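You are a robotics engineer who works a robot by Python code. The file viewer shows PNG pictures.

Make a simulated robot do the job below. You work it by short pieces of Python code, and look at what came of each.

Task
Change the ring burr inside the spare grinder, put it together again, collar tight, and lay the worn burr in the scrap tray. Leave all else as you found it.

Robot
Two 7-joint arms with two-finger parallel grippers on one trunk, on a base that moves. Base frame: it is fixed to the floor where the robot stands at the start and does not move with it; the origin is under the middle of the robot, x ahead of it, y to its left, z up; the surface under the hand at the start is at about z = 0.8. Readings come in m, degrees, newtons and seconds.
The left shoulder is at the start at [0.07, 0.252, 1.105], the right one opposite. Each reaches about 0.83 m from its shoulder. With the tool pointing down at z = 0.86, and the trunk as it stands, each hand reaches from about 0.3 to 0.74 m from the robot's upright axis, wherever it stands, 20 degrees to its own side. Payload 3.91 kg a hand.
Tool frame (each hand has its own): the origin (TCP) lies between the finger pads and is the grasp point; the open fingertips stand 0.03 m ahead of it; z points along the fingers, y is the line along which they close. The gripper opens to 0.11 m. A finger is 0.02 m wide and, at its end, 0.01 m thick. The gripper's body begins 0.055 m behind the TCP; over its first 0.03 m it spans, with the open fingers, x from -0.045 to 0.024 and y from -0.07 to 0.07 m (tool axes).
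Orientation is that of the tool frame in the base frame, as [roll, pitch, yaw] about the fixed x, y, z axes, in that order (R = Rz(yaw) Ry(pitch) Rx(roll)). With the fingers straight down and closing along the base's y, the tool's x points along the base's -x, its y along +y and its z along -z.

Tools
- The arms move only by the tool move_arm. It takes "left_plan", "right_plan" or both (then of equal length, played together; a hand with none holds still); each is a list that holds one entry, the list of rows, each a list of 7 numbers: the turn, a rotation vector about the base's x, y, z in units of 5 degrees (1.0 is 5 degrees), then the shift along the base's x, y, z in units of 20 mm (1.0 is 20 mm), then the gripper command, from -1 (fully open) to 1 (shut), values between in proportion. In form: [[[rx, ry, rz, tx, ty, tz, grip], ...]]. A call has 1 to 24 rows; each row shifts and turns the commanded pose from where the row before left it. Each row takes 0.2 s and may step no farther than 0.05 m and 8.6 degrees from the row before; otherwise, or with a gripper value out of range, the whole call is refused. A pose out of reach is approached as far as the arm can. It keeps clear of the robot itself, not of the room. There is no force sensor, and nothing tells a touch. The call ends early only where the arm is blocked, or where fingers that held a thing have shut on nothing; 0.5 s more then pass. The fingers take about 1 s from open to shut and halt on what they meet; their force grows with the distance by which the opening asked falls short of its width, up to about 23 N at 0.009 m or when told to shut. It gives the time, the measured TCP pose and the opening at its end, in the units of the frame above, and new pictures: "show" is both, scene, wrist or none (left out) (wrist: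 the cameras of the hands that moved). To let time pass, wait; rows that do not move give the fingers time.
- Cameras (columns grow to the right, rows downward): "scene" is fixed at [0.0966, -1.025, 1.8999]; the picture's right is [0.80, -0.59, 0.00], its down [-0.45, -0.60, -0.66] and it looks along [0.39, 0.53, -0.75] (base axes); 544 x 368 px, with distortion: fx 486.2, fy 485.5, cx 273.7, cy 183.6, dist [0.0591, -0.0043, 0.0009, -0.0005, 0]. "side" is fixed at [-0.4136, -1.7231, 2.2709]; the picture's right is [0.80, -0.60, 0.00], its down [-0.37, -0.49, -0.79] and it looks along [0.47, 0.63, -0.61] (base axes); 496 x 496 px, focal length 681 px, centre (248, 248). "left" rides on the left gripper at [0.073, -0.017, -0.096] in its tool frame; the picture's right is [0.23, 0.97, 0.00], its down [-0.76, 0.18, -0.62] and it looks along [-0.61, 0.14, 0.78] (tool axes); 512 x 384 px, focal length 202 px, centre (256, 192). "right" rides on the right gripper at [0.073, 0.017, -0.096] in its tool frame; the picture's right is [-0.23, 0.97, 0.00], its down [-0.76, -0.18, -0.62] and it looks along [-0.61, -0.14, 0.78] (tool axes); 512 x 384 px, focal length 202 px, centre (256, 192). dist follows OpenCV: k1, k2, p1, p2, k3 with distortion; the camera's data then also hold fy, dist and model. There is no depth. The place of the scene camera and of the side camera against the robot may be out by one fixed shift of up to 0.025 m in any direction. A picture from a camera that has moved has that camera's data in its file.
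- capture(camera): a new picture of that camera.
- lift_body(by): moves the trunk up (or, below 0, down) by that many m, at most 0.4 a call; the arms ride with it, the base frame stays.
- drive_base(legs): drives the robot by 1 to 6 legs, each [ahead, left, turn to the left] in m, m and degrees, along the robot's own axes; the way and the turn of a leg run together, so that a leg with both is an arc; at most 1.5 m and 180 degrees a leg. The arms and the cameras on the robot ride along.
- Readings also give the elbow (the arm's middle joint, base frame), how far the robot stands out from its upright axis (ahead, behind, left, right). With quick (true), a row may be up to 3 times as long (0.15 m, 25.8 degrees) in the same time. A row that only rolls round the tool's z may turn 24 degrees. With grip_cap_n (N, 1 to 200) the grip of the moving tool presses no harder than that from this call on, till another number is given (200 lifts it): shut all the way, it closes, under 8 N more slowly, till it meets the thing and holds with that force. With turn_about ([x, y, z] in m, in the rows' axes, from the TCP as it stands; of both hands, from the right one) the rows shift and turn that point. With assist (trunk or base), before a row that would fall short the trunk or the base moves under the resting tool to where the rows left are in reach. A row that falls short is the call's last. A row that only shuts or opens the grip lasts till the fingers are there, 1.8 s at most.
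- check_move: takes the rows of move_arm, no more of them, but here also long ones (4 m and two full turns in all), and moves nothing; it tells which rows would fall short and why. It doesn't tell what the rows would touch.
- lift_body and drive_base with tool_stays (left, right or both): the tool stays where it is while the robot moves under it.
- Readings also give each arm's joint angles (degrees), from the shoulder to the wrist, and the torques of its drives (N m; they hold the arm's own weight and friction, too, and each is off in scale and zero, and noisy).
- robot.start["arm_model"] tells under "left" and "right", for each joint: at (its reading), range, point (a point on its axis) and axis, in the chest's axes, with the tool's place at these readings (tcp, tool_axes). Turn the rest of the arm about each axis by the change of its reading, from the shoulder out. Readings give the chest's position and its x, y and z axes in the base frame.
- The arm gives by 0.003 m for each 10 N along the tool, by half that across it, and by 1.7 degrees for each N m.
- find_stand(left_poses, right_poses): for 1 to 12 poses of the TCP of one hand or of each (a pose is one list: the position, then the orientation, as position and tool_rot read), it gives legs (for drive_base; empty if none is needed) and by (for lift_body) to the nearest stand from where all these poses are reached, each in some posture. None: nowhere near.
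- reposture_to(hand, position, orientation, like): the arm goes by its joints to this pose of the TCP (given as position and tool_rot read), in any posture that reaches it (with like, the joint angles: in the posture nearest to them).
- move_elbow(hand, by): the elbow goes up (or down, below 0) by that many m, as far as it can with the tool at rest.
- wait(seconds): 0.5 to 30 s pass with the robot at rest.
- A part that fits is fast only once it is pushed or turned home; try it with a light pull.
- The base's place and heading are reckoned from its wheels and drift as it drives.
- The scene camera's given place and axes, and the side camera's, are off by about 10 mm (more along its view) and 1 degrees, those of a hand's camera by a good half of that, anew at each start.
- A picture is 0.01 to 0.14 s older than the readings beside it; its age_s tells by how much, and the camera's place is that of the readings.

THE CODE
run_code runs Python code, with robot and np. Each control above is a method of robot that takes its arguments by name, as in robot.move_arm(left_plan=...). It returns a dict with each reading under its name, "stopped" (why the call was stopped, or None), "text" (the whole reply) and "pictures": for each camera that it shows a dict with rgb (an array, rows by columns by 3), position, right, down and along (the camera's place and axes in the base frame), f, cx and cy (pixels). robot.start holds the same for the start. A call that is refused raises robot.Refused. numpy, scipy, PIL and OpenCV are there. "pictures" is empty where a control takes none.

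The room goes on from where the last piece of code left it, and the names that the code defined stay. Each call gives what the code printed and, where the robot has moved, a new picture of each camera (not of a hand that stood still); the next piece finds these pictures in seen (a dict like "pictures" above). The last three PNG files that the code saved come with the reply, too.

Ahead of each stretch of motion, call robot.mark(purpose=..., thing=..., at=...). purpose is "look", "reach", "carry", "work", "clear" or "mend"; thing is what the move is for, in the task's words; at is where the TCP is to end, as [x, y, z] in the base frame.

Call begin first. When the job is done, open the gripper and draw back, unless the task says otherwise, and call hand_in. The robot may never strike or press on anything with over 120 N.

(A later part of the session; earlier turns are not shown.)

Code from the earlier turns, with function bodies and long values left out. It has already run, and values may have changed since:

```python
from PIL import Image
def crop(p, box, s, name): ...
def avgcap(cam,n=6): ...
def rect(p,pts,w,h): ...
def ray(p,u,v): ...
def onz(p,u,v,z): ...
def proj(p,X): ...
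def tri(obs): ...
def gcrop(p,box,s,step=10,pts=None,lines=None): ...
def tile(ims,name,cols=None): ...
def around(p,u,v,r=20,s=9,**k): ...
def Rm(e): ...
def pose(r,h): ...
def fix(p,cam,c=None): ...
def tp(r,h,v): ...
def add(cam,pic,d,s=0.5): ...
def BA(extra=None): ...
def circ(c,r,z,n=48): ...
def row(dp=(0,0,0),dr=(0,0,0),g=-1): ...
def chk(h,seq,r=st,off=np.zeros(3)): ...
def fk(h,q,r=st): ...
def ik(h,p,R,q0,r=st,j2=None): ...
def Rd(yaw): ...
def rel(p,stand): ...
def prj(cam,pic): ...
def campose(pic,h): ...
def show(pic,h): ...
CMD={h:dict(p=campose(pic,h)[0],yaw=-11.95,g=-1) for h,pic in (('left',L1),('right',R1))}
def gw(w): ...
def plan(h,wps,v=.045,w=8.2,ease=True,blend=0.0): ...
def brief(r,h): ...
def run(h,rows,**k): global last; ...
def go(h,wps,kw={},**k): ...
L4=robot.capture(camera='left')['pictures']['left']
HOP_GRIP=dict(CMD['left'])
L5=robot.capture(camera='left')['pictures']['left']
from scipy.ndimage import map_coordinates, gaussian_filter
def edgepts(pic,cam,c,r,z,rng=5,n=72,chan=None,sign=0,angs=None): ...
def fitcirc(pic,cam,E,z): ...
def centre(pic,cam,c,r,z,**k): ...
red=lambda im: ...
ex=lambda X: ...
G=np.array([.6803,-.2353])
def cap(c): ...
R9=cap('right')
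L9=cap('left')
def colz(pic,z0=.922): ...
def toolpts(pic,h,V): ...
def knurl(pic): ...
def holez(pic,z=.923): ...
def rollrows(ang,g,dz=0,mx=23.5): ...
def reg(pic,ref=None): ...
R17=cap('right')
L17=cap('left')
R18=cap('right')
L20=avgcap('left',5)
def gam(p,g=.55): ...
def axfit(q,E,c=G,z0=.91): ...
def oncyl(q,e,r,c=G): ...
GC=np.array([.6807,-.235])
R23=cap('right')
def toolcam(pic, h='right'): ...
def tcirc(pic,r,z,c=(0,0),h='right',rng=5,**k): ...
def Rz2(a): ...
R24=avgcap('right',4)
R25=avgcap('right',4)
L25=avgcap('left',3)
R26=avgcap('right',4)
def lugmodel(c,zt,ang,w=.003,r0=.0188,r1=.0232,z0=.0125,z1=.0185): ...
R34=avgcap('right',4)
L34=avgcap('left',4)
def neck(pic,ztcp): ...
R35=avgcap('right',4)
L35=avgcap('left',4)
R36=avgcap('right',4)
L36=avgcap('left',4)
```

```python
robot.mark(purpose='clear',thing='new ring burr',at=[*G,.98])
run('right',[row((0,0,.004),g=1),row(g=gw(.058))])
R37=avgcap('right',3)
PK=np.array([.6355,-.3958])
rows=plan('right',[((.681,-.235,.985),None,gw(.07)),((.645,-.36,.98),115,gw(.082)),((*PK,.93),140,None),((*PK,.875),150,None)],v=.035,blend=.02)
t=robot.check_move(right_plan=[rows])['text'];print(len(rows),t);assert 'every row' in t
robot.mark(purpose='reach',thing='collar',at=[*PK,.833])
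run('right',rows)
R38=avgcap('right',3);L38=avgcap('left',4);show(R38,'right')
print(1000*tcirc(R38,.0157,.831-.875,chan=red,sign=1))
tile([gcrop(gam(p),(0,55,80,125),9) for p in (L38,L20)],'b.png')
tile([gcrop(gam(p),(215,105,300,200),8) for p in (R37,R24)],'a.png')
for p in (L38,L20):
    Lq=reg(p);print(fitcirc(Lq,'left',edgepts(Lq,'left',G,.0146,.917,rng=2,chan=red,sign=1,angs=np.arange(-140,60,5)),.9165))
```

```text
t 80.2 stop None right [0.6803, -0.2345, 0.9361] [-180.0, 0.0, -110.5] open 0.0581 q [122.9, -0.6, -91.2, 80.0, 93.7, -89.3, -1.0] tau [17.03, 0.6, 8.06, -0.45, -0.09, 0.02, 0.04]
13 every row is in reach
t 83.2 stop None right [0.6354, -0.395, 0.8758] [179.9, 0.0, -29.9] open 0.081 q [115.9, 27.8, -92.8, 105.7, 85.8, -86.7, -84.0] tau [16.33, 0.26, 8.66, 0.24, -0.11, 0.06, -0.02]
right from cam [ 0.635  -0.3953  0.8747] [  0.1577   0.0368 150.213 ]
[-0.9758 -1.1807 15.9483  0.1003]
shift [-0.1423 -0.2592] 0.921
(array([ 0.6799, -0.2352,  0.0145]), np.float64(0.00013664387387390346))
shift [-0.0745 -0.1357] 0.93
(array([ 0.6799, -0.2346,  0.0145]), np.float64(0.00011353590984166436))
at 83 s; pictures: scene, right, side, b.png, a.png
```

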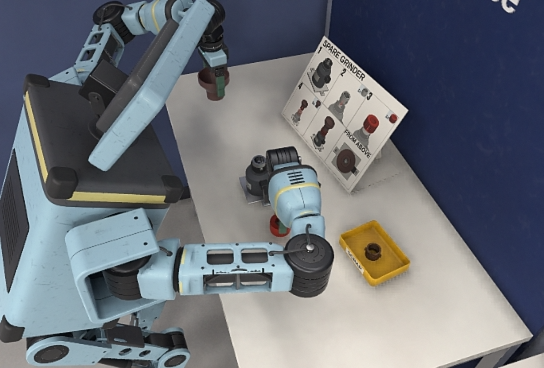

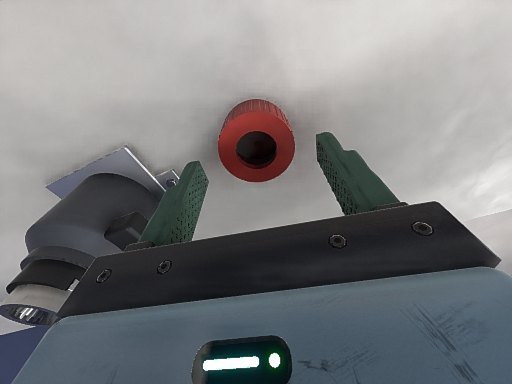

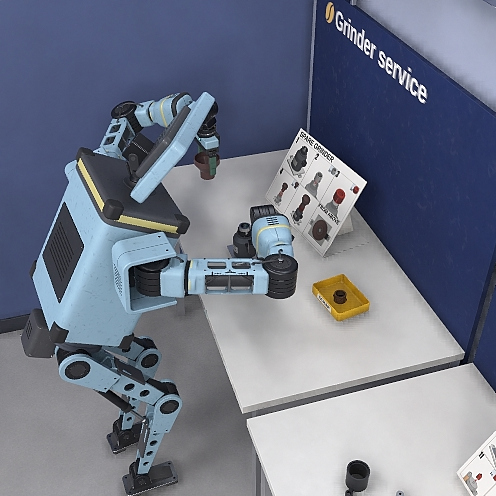

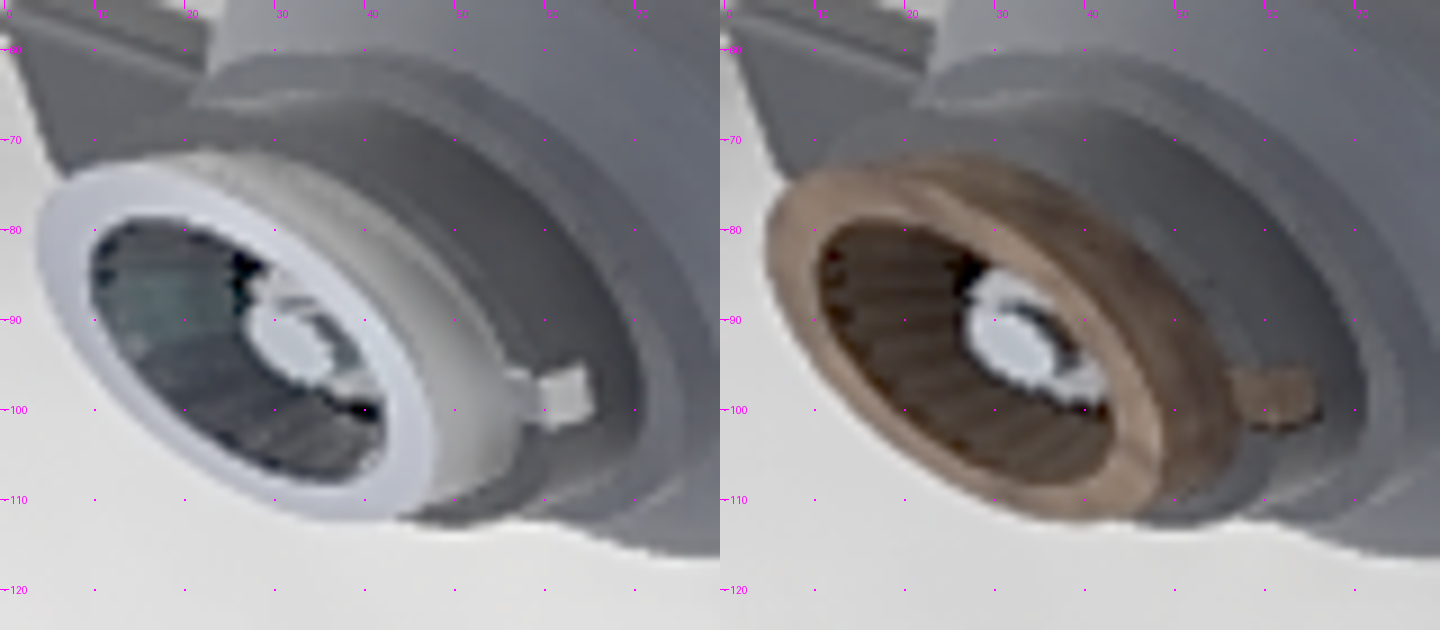

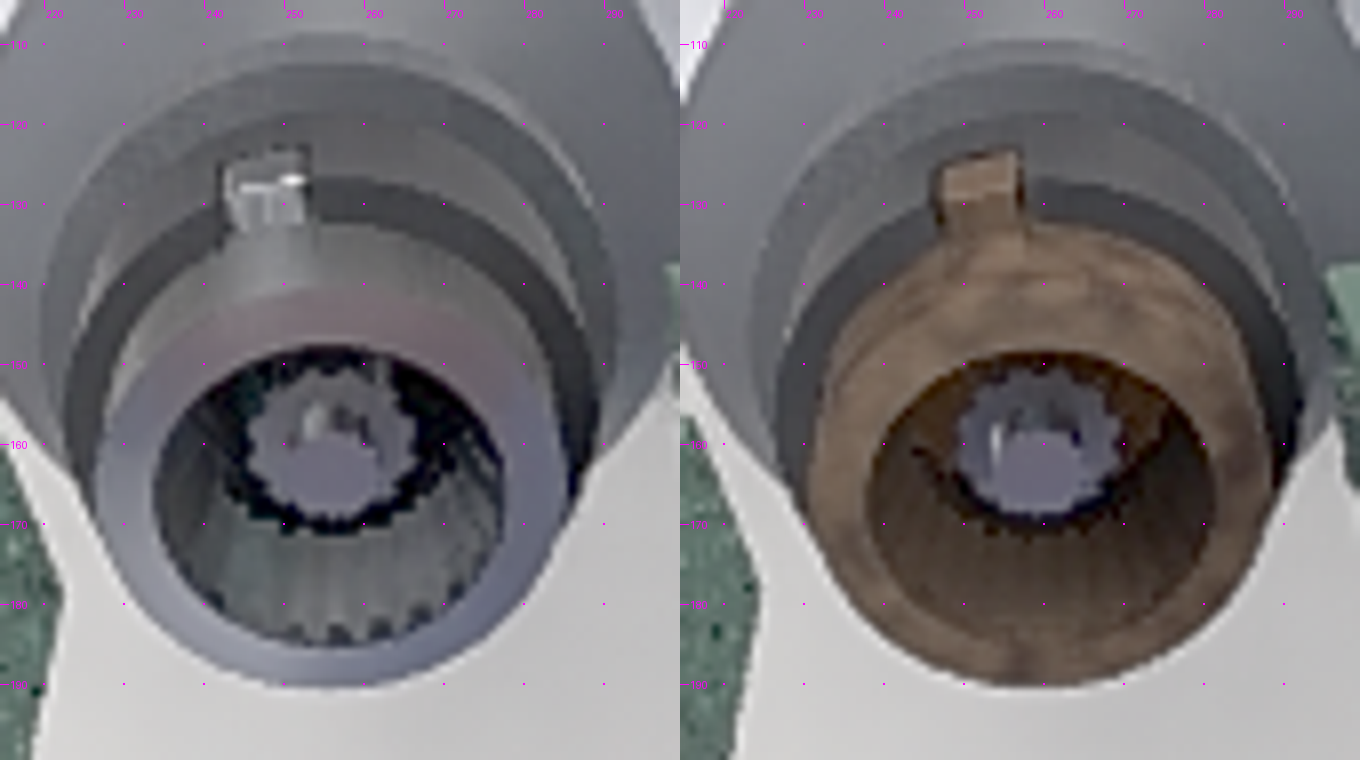

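```python
go('right',[((PK[0]+.001,PK[1],.8325),None,gw(.076))],v=.02)
r=run('right',[row(g=1)]);assert .055<r['right_opening']<.06
R39=avgcap('right',3);v=tcirc(R39,.0157,-.0015,chan=red,sign=1);print(1000*v);assert abs(v[0])<.003
rows=plan('right',[((*CMD['right']['p'][:2],.90),None,None),((.65,-.34,.985),158,None),((*GC,.985),165,None),((*GC,.958),None,None)],v=.032,blend=.025)
robot.mark(purpose='carry',thing='collar',at=[*G,.93])
run('right',rows)
R40=avgcap('right',3);L40=avgcap('left',3);show(R40,'right')
print(1000*tcirc(R40,.0157,-.0015,chan=red,sign=1))
Tq=fix(toolcam(R40),'right')
tile([gcrop(gam(R40),(195,60,320,230),6,pts=np.vstack([proj(Tq,circ((-.0012,0),.0394,.869-.958,36))])),gcrop(gam(L40),(0,30,110,135),7)],'a.png')
```

```text
t 84.5 stop None right [0.6372, -0.3948, 0.8335] [179.9, 0.0, -29.9] open 0.0749 q [111.7, 27.2, -94.9, 103.8, 81.4, -83.6, -84.7] tau [15.96, -0.64, 8.03, 0.43, -0.17, -0.03, -0.01]
t 85.5 stop None right [0.6373, -0.3949, 0.8333] [179.9, 0.0, -29.9] open 0.0578 q [111.7, 27.2, -94.9, 103.8, 81.3, -83.6, -84.7] tau [16.61, -0.38, 8.17, 0.81, -0.08, -0.04, 0.03]
[ 0.8985 -0.3584 16.0764  0.0945]
t 88.1 stop None right [0.6816, -0.2351, 0.9578] [-179.9, 0.2, -15.2] open 0.0578 q [123.6, -0.8, -87.8, 79.0, 94.0, -92.8, -96.8] tau [17.49, 0.43, 8.61, -0.38, -0.05, 0.0, -0.05]
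right from cam [ 0.6822 -0.2351  0.9579] [  0.0021  -0.1408 165.0001]
[ 0.8951 -0.3638 16.0504  0.0933]
at 88 s; pictures: scene, right, side, a.png
```

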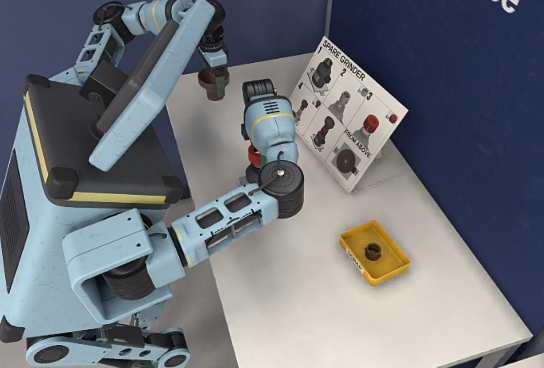

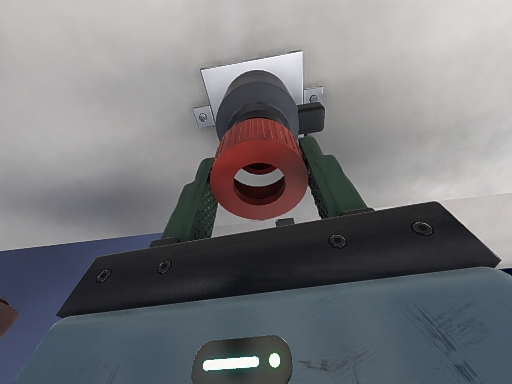

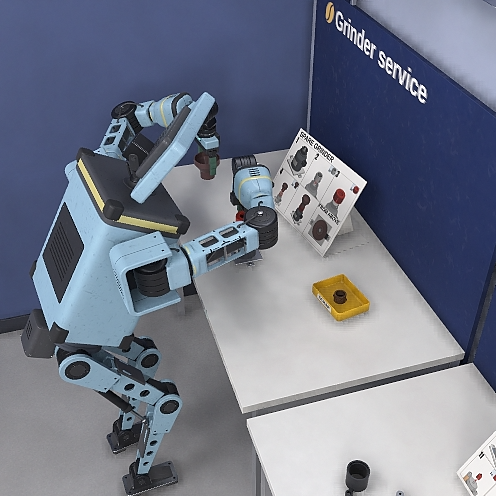

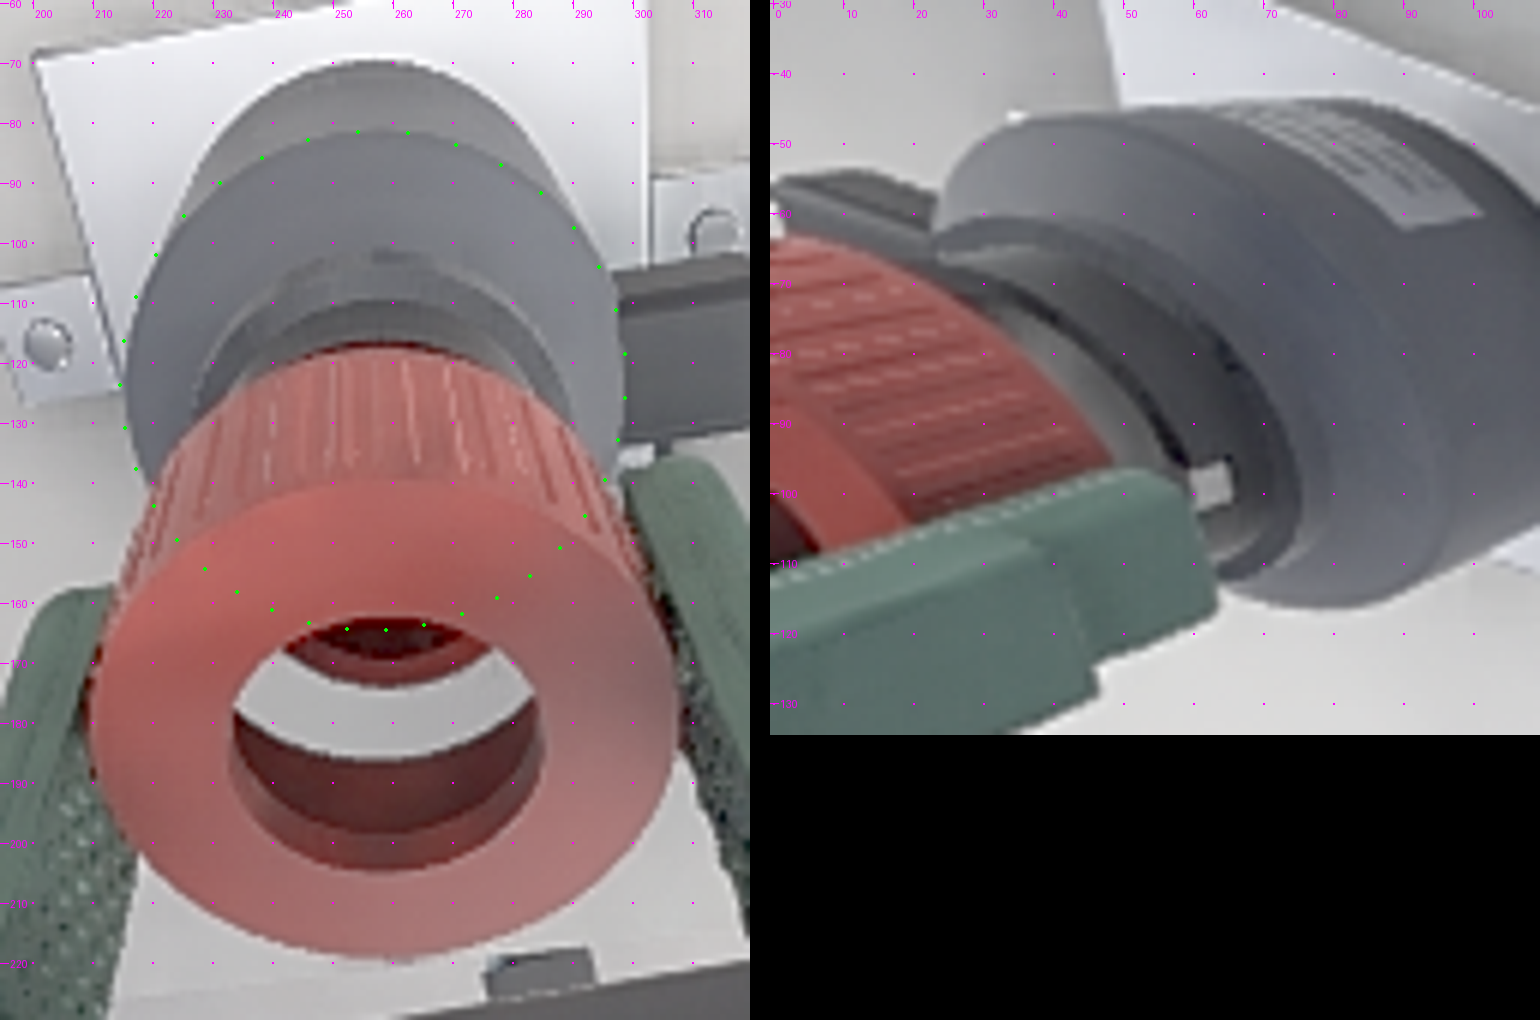

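```python
def body(pic,ztcp): return (1000*tcirc(pic,.0394,.869-ztcp,c=(-.001,0),rng=2.5,angs=np.r_[np.arange(85,255,3)])).round(2)
for n,p,z in (('R9',R9,.923),('R17',R17,.930),('R18',R18,.933),('R40',R40,.958)): print(n,body(p,z),(1000*tcirc(p,.0157,-.001,chan=red,sign=1)).round(2))
d=body(R40,.958)[:2]-body(R9,.923)[:2];assert np.linalg.norm(d)<1.5
robot.mark(purpose='carry',thing='collar',at=[*G,.9285])
r=go('right',[((*GC,.936),None,None)],v=.009)
assert r['right_position'][2]<.938 and r['right_joint torques'][0]>15.5
r=go('right',[((*GC,.9275),None,None)],v=.005)
R41=avgcap('right',3);L41=avgcap('left',3);show(R41,'right')
q=reg(L41);print(holez(q,.9285),colz(q,.930))
tile([gcrop(gam(p),(0,30,110,135),7) for p in (L41,L17)],'a.png')
```

```text
R9 [-1.1  -0.17 39.45  0.08] [ 0.85 -0.36 16.06  0.07]
R17 [-1.17 -0.01 39.32  0.07] [-0.29 -0.17 15.74  0.08]
R18 [-1.8  -0.05 38.77  0.19] [-0.25 -0.18 15.77  0.06]
R40 [-1.17  0.83 39.47  0.1 ] [ 0.53 -0.3  15.97  0.11]
t 89.4 stop None right [0.6814, -0.2353, 0.9363] [180.0, 0.2, -15.1] open 0.0578 q [121.6, -0.7, -89.0, 79.8, 92.0, -91.4, -96.4] tau [16.7, -0.61, 8.2, 0.15, 0.28, 0.22, 0.05]
t 90.0 stop None right [0.6822, -0.2344, 0.9302] [179.9, -0.1, -15.2] open 0.0579 q [121.1, -0.6, -89.4, 80.0, 91.4, -90.9, -96.2] tau [14.6, -1.76, 6.44, 0.35, 0.37, 0.26, 0.06]
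right from cam [ 0.6807 -0.2366  0.9299] [  0.1821   0.1725 164.8668]
shift [-0.2857 -0.2816] 0.962
[ 0.9292  0.0161 -0.0004] (np.float64(0.8941), array([0.8939, 0.8946]))
at 90 s; pictures: scene, right, side, a.png
```

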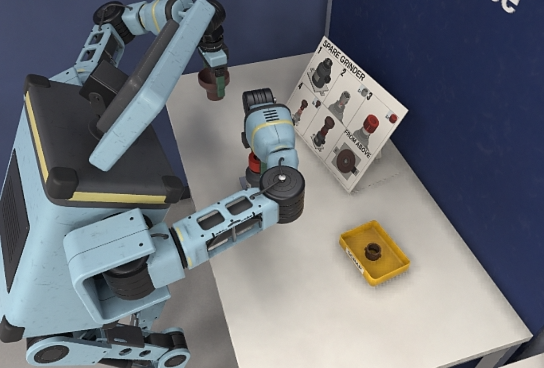

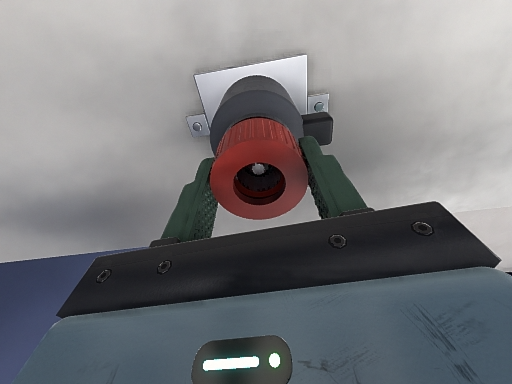

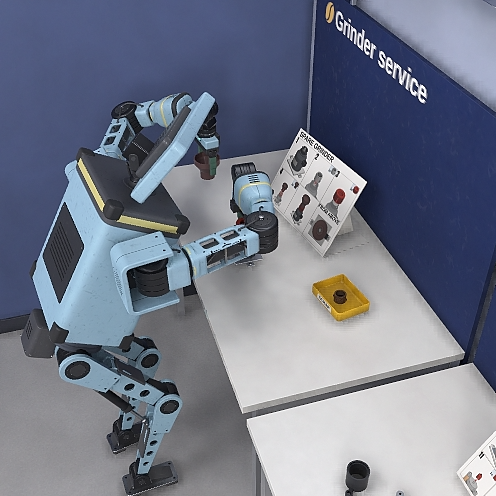

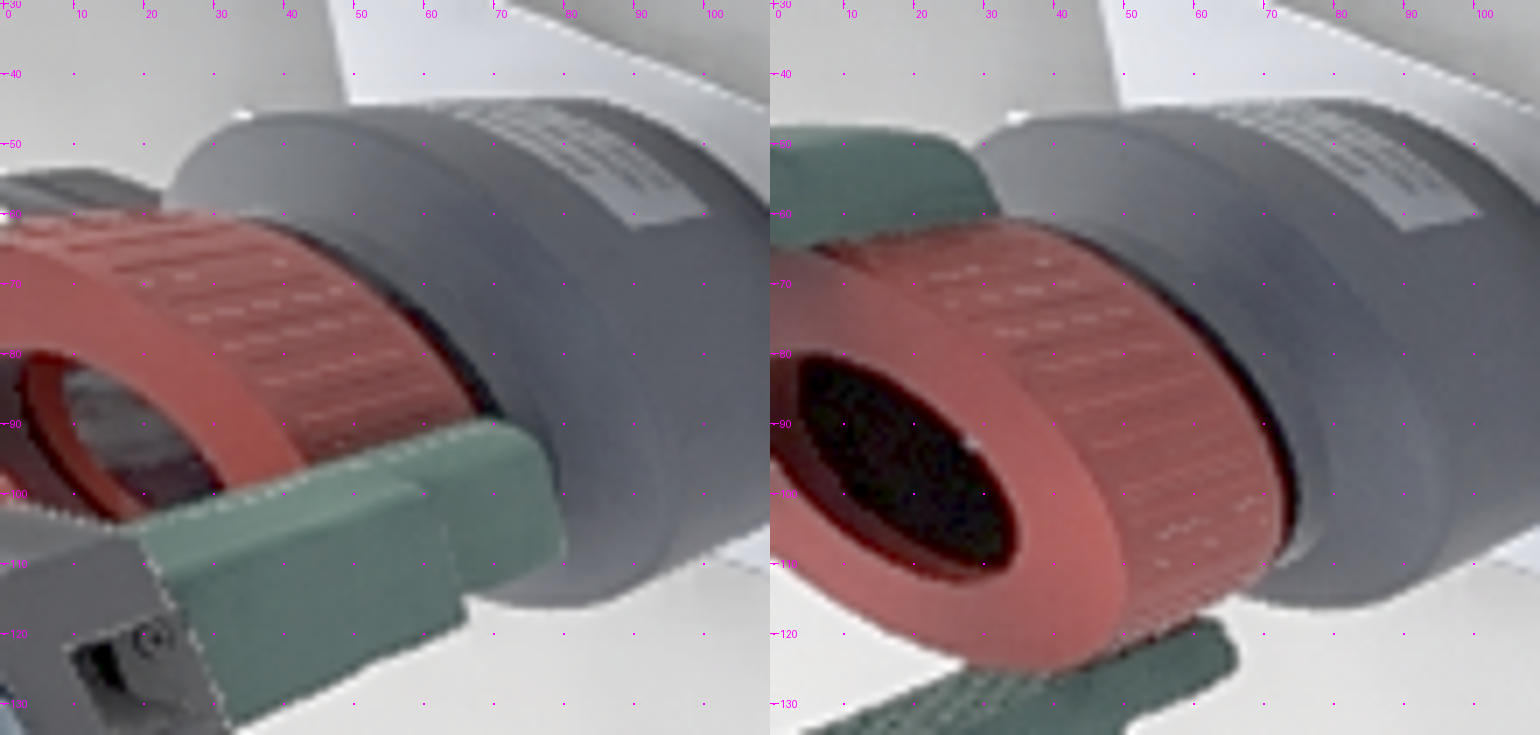

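```python
robot.mark(purpose='work',thing='collar',at=[*G,.9275])
go('right',[((*GC,.9258),-95,None)])
R42=avgcap('right',3);L42=avgcap('left',3);show(R42,'right')
q=reg(L42);print(holez(q,.9265),colz(q,.928))
tile([knurl(p) for p in (R41,R42)],'a.png',1)
tile([gcrop(gam(p),(0,30,110,135),7) for p in (L42,L9)],'b.png')
```

```text
t 97.4 stop None right [0.6814, -0.2353, 0.9266] [179.7, -0.1, 85.3] open 0.0577 q [123.7, -0.6, -93.3, 80.1, 94.7, -87.3, 163.1] tau [14.19, -1.18, 6.57, 0.31, 0.51, 0.28, 0.06]
right from cam [ 0.6813 -0.2367  0.9264] [  0.2728   0.1621 -94.5689]
shift [ 0.0212 -0.1474] 0.992
[ 0.9265  0.0157 -0.0004] (np.float64(0.8922), array([0.892 , 0.8925]))
at 97 s; pictures: scene, right, side, a.png, b.png
```

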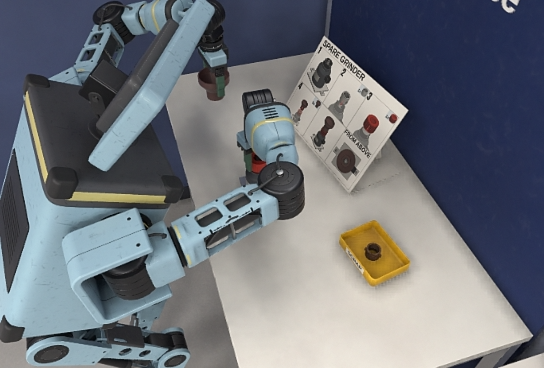

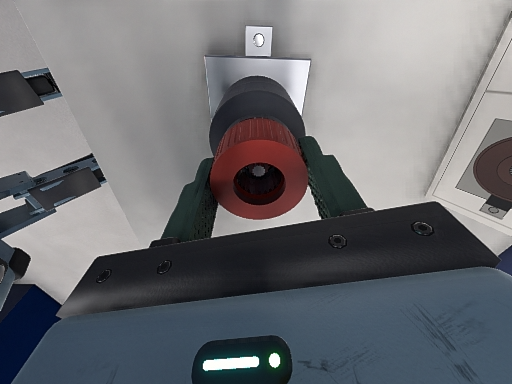

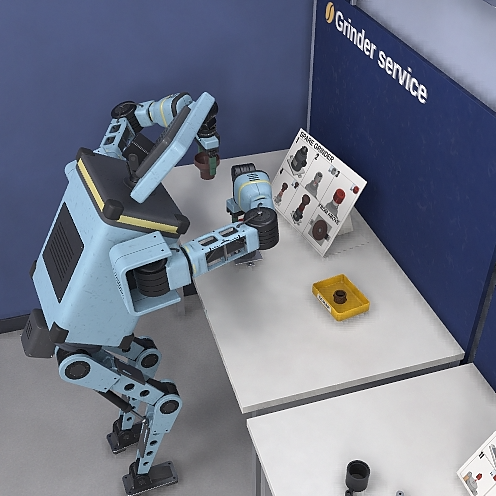

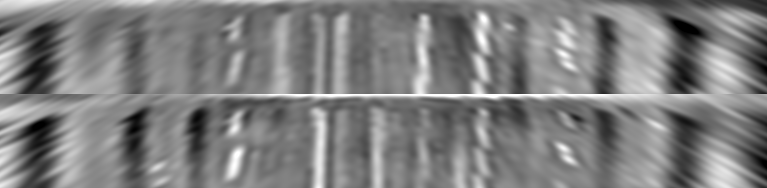

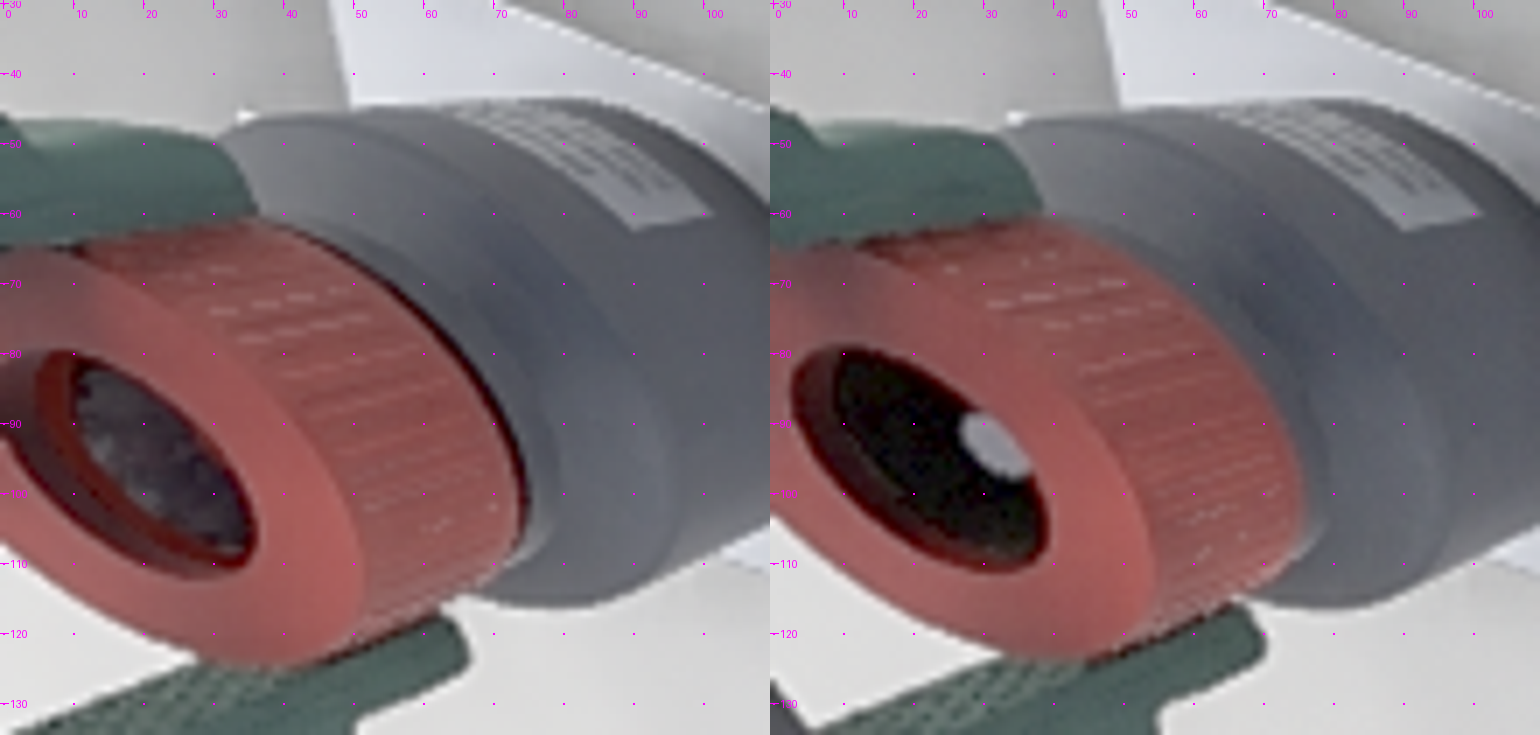

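```python
robot.mark(purpose='reach',thing='collar',at=[*G,.9275])
run('right',[row(g=gw(.074))]+rollrows(270,gw(.074),.0017)+[row(g=1)])
R43=avgcap('right',2)
robot.mark(purpose='work',thing='collar',at=[*G,.9253])
rows=rollrows(-270,1,-.0011,mx=16);rows[-1][5]=-.0011/.02
run('right',rows)
R44=avgcap('right',2);L44=avgcap('left',3);show(R44,'right')
q=reg(L44);print(holez(q,.9243),colz(q,.925))
tile([knurl(p) for p in (R43,R44)],'a.png',1)
```

```text
t 101.9 stop None right [0.6804, -0.2354, 0.9258] [179.9, 0.3, -4.9] open 0.0577 q [120.4, -0.6, -89.4, 79.8, 91.1, -90.9, -106.7] tau [17.46, -0.05, 8.28, -0.43, -0.01, 0.03, 0.0]
t 105.9 stop None right [0.6811, -0.2365, 0.923] [179.9, 0.0, 84.7] open 0.0577 q [122.9, -0.7, -93.1, 79.9, 94.0, -87.7, 163.6] tau [17.0, -1.27, 9.47, -0.26, 0.39, 0.6, 0.06]
right from cam [ 0.6812 -0.2371  0.9227] [  0.0046  -0.0061 -95.0474]
shift [0.1474 0.0352] 0.991
[ 0.9242  0.0157 -0.0003] (np.float64(0.8903), array([0.8901, 0.8905]))
at 106 s; pictures: scene, right, side, a.png
```

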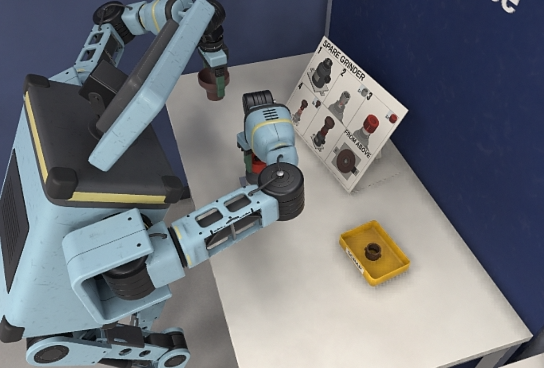

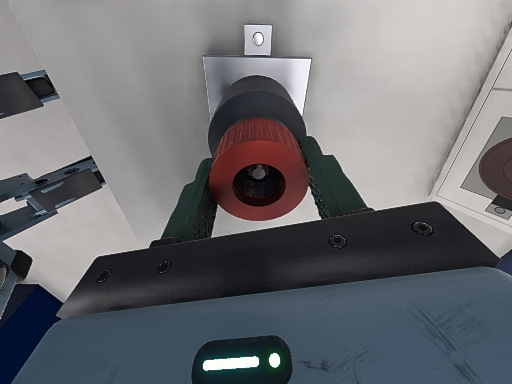

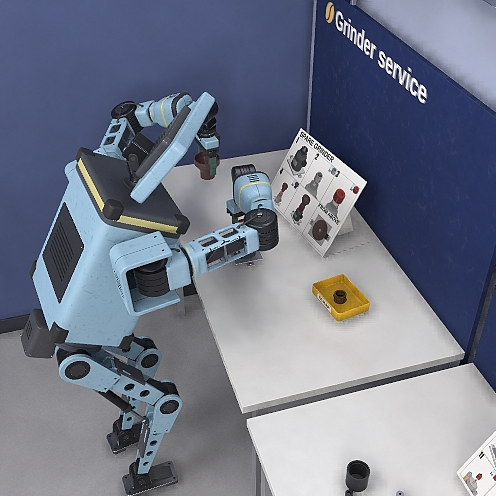

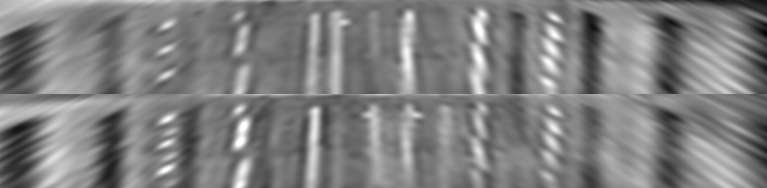

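```python
robot.mark(purpose='reach',thing='collar',at=[*G,.925])
run('right',[row(g=gw(.074))]+rollrows(245,gw(.074),.0008)+[row(g=1)])
R45=avgcap('right',2)
robot.mark(purpose='work',thing='collar',at=[*G,.9235])
rows=rollrows(-172,1,-.0008,mx=16);rows[-1][5]=-.0008/.02
r=run('right',rows)
KN=[R45,cap('right')]
for i in range(5):
    if abs(r['right_joint torques'][6])>.5: break
    r=run('right',[row(dr=(0,0,-5),g=1)]*2);KN.append(cap('right'))
L46=avgcap('left',3);q=reg(L46);print(holez(q,.9227),colz(q,.923),CMD['right'])
tile([knurl(p) for p in KN],'a.png',1)
tile([gcrop(gam(p),(0,30,110,135),7) for p in (L46,L9)],'b.png')
```

```text
t 110.1 stop None right [0.6809, -0.2359, 0.9238] [179.8, 0.2, -29.9] open 0.0577 q [120.3, -0.6, -89.6, 79.9, 91.0, -90.7, -81.6] tau [17.68, -0.37, 8.11, -0.59, -0.12, -0.06, 0.08]
t 112.9 stop None right [0.6815, -0.2355, 0.9217] [179.8, 0.1, 157.6] open 0.0577 q [121.4, -0.4, -91.4, 80.2, 92.2, -88.8, 90.9] tau [16.43, -0.99, 8.46, 0.34, 0.42, -0.1, 0.03]
t 113.6 stop None right [0.6815, -0.2356, 0.9217] [179.8, 0.1, 147.7] open 0.0577 q [122.3, -0.4, -92.2, 80.3, 93.1, -88.2, 100.9] tau [16.79, -1.31, 8.82, 0.0, 0.6, -0.04, 0.05]
t 114.3 stop None right [0.6815, -0.2356, 0.9216] [179.8, 0.1, 138.0] open 0.0577 q [122.2, -0.4, -92.0, 80.3, 92.9, -88.4, 110.7] tau [16.99, -0.83, 9.41, 0.17, 0.56, -0.03, 0.06]
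t 115.1 stop None right [0.6814, -0.2356, 0.9215] [179.8, 0.1, 128.8] open 0.0577 q [122.9, -0.5, -93.1, 80.3, 93.7, -87.5, 119.8] tau [17.68, -0.93, 9.0, -0.08, 0.56, 0.02, 0.65]
shift [-0.3749 -0.3491] 0.965
[ 0.9227  0.0157 -0.0004] (np.float64(0.8891), array([0.8885, 0.8892])) {'p': array([ 0.6807, -0.235 ,  0.9245]), 'yaw': np.float64(-52.0), 'g': 1.0}
at 115 s; pictures: scene, right, side, a.png, b.png
```

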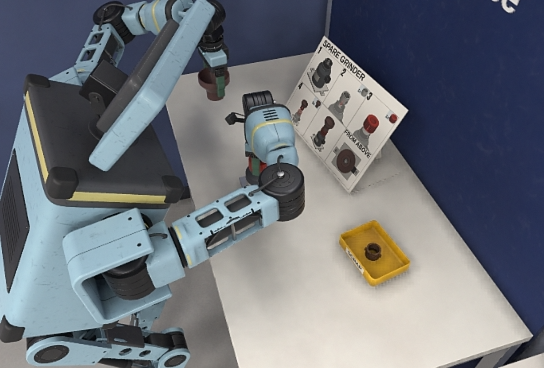

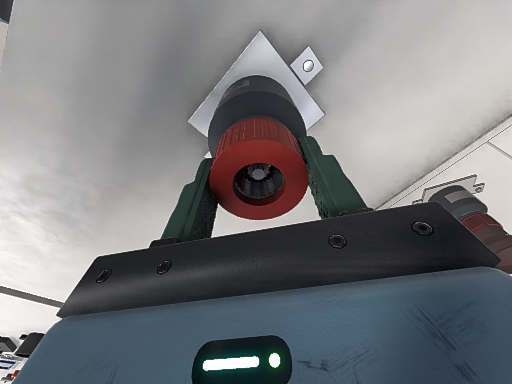

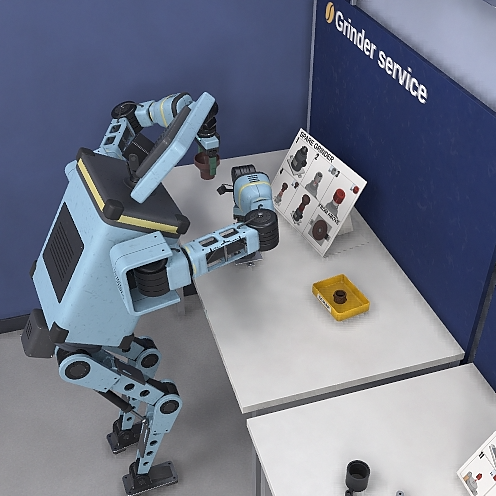

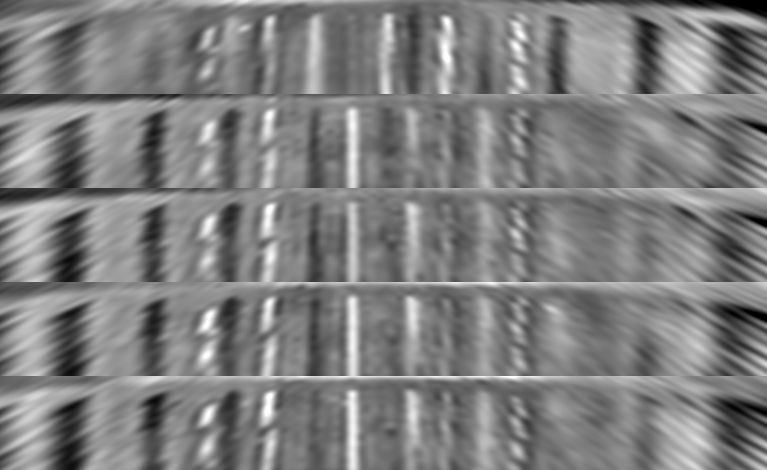

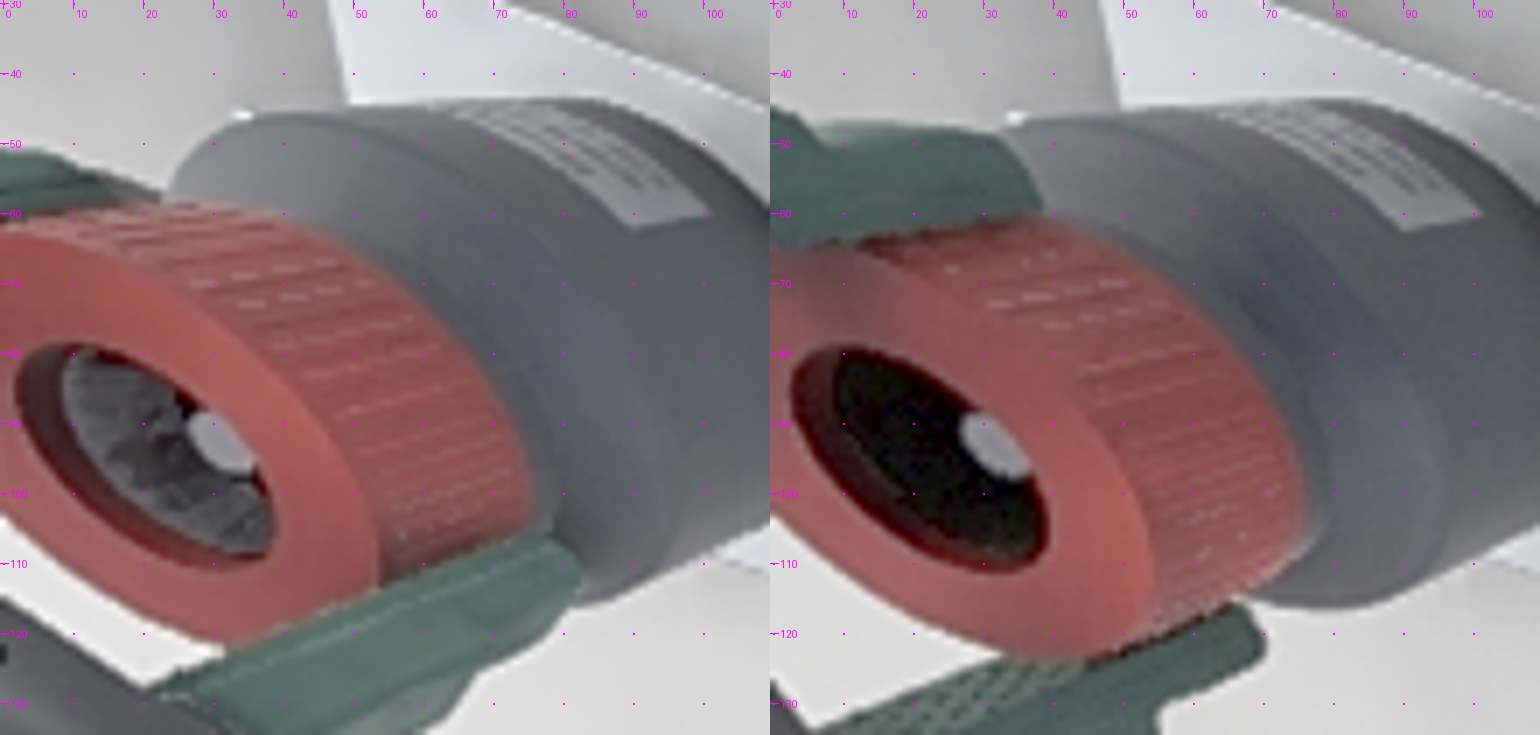

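```python
r=run('right',[row(dr=(0,0,-2.5),g=1)]*2);KN.append(avgcap('right',2))
tile([knurl(p) for p in KN[-2:]],'a.png',1)
```

```text
t 115.8 stop None right [0.6814, -0.2342, 0.9226] [-180.0, -0.2, 123.8] open 0.0577 q [122.8, -0.6, -92.9, 80.1, 93.9, -87.6, 124.8] tau [17.78, 1.56, 7.81, -1.53, -0.6, -0.21, 0.45]
at 116 s; pictures: scene, right, side, a.png
```

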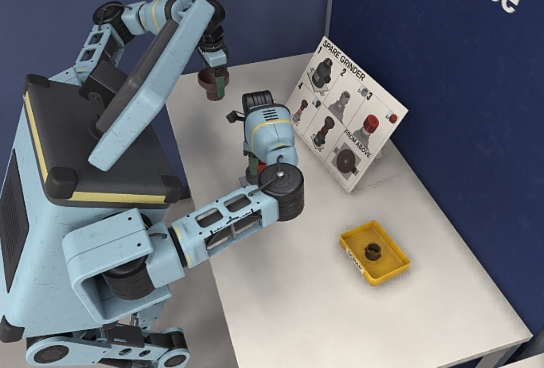

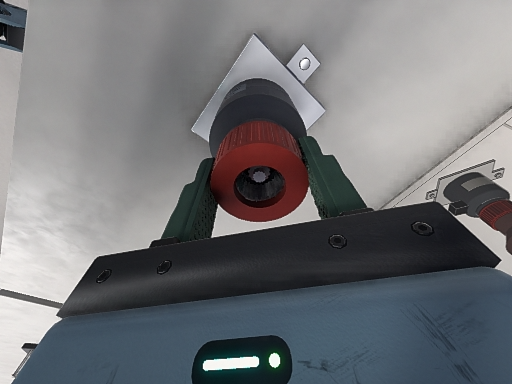

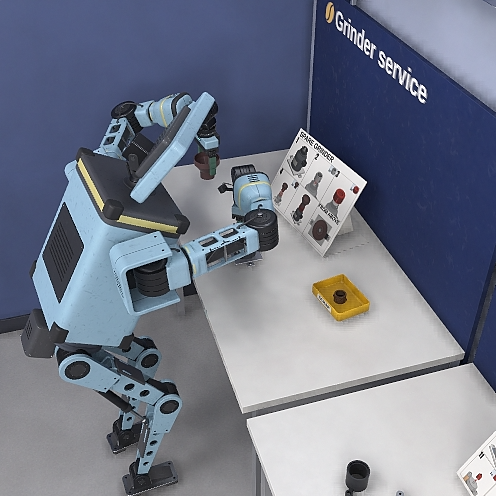

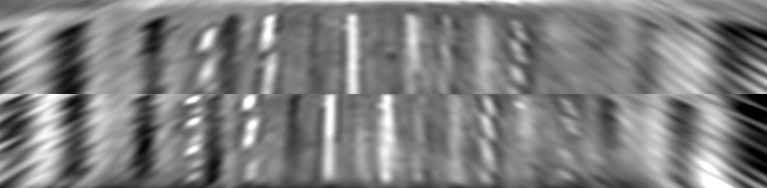

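```python
L47=avgcap('left',4)
def knurlL(pic):
    q=fix(reg(pic),'left');a=np.radians(np.arange(70,175,.12));z=np.arange(.921,.889,-.0003)
    A,Z=np.meshgrid(a,z);V=np.stack([G[0]+.029*np.cos(A),G[1]+.029*np.sin(A),Z],-1).reshape(-1,3);U=proj(q,V)
    im=map_coordinates(pic['rgb'][...,0].astype(float),[U[:,1],U[:,0]],order=3).reshape(A.shape)
    return im/gaussian_filter(im,(30,60))-1
ks=[knurlL(p) for p in (L46,L47)]
a,b=[k[20:90].mean(0) for k in ks]
sh=np.arange(-45,46);cc=[np.corrcoef(a[80:650],b[80+s:650+s])[0,1] for s in sh];print('turn deg',sh[np.argmax(cc)]*.12,max(cc))
tile([Image.fromarray(np.clip(128+k*500,0,255).astype(np.uint8)).convert('RGB') for k in ks],'a.png',1)
print(holez(reg(L47),.9227))
for p in (L4,L47): print(1000*tcirc(p,.0415,.009,h='left',rng=3,chan=red,sign=1,angs=np.arange(90,270,4)))
tile([gcrop(gam(p),(165,95,350,245),4,step=0) for p in (L4,L47)],'b.png')
```

```text
shift [-0.3749 -0.3491] 0.965
shift [-0.4772 -0.0109] 0.962
turn deg -1.08 0.9861895538137888
shift [-0.4772 -0.0109] 0.962
[ 0.9226  0.0157 -0.0003]
[ 0.1044  0.0192 41.4672  0.3568]
[ 1.0393  0.5154 41.9678  0.3744]
at 116 s; pictures: a.png, b.png
```

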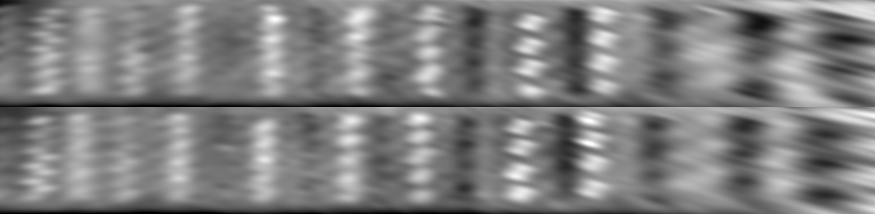

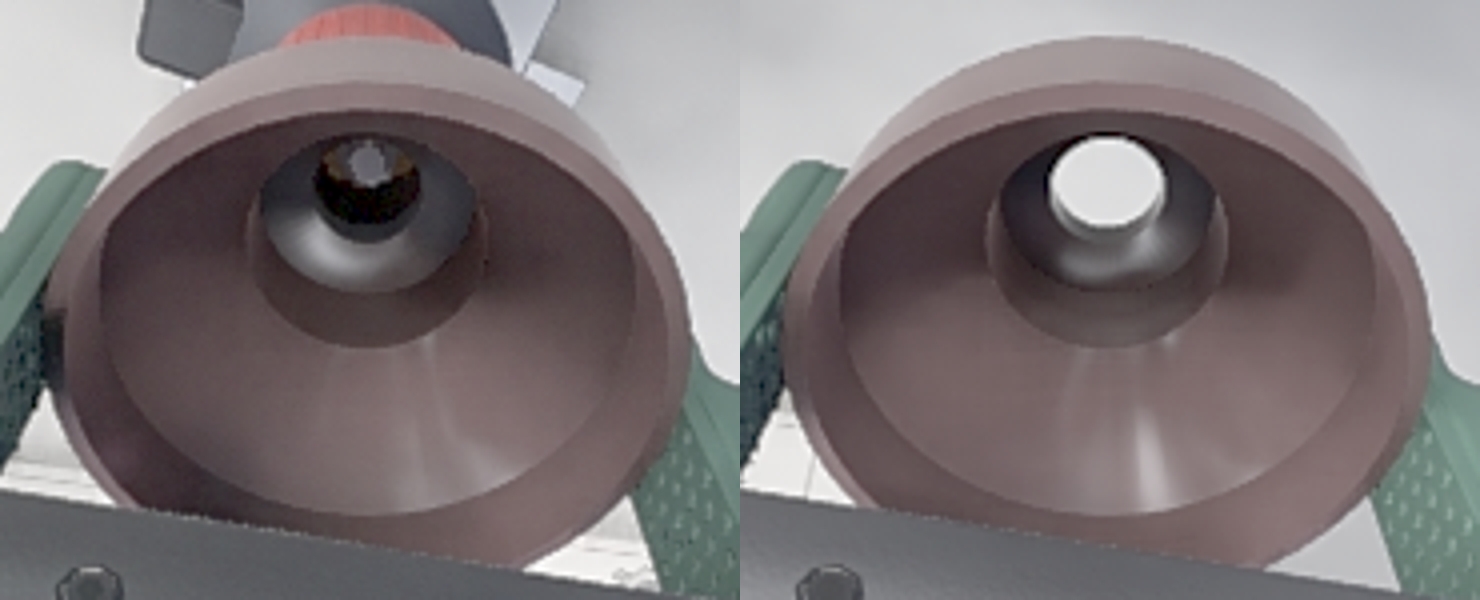

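```python
r=run('right',[row(dr=(0,0,-4),g=1)]*2)
L48=avgcap('left',4)
ks=[knurlL(p) for p in (L47,L48)]
a,b=[k[20:90].mean(0) for k in ks]
cc=[np.corrcoef(a[80:650],b[80+s:650+s])[0,1] for s in sh];print('turn deg',sh[np.argmax(cc)]*.12,max(cc))
print(holez(reg(L48),.9227))
```

```text
t 116.6 stop None right [0.6822, -0.236, 0.9222] [180.0, -0.1, 116.4] open 0.0571 q [122.6, -0.6, -92.7, 80.1, 93.7, -87.8, 132.1] tau [16.89, 1.19, 8.27, -1.29, -0.01, 0.12, 0.82]
shift [-0.4772 -0.0109] 0.962
shift [-0.4253 -0.1648] 0.968
turn deg -1.3199999999999998 0.9674668185179109
shift [-0.4253 -0.1648] 0.968
[ 0.9226  0.0157 -0.0004]
at 117 s; pictures: scene, right, side
```

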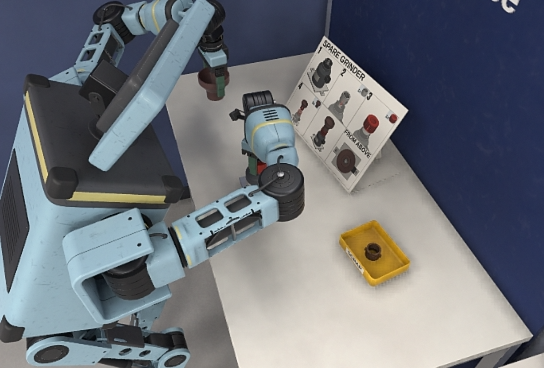

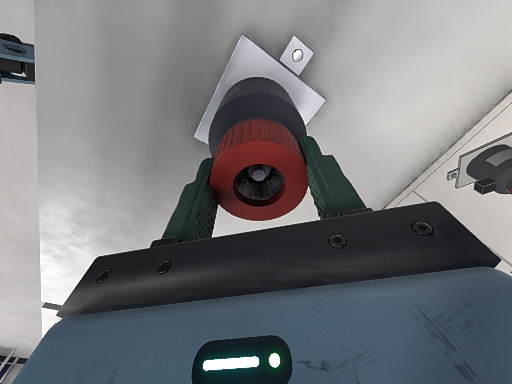

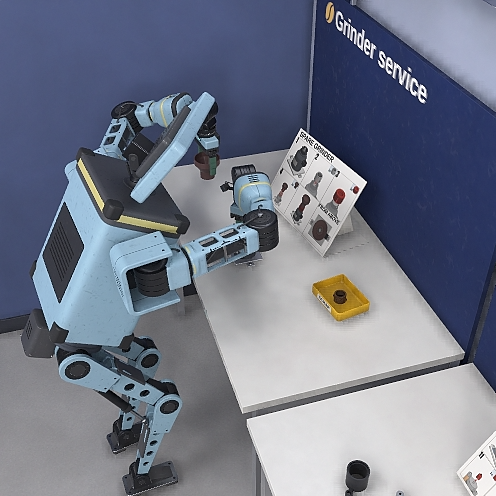

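```python
robot.mark(purpose='clear',thing='collar',at=[.62,-.47,1.02])
run('right',[row(g=gw(.085))])
go('right',[((*GC,.995),None,gw(.10)),((.62,-.47,1.02),0,-1)],v=.035,blend=.02)
L49=avgcap('left',3);print(holez(reg(L49),.9227))
HG=HOP_GRIP['p'][:2].copy();print(HOP_GRIP)
robot.mark(purpose='carry',thing='hopper of the spare grinder',at=[*HG,.988])
go('left',[((*HG,1.05),None,None),((*HG,1.012),None,None)],v=.035,blend=.02)
L50=avgcap('left',3);R50=avgcap('right',3);show(L50,'left')
def bodyL(pic,z): return (1000*tcirc(pic,.0394,.8016-z,c=(-.002,0),h='left',rng=3,chan=red,sign=1,angs=np.arange(135,255,3))).round(2)
for p,z in ((L4,.9878),(L5,.996),(L50,1.011)): print(bodyL(p,z))
tile([gcrop(gam(p),(190,30,320,190),4) for p in (L4,L5,L50)],'a.png')
tile([gcrop(gam(R50),(380,60,512,190),7)],'b.png')
```

```text
t 117.5 stop None right [0.6816, -0.2346, 0.9237] [-180.0, -0.1, 115.0] open 0.0851 q [122.7, -0.6, -92.7, 80.0, 93.8, -87.8, 133.4] tau [16.86, 0.53, 7.93, -0.73, -0.11, 0.04, 0.06]
t 120.2 stop None right [0.6196, -0.4707, 1.0187] [179.7, 0.0, 179.8] open 0.1098 q [127.0, 39.1, -81.8, 108.3, 100.1, -100.1, 58.8] tau [15.23, -0.83, 7.9, -1.01, -0.06, 0.0, 0.05]
shift [ 0.0626 -0.2493] 0.951
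[ 0.9221  0.0157 -0.0002]
{'p': array([ 0.6814, -0.2356,  0.989 ]), 'yaw': np.float64(-11.95), 'g': 1.0}
t 122.4 stop None left [0.6824, -0.2352, 1.0109] [-180.0, 0.0, 168.1] open 0.0912 q [132.0, 25.3, -89.4, 99.9, -77.7, 93.9, -104.9] tau [22.95, 0.19, 9.92, -0.64, 0.06, -0.25, 0.03]
left from cam [ 0.6825 -0.2356  1.0103] [ -0.0552   0.102  -11.9622]
[-0.99  1.31 40.76  0.13]
[-0.23  1.13 41.09  0.1 ]
[-1.44  0.88 39.82  0.12]
at 122 s; pictures: scene, right, left, side, a.png, b.png
```

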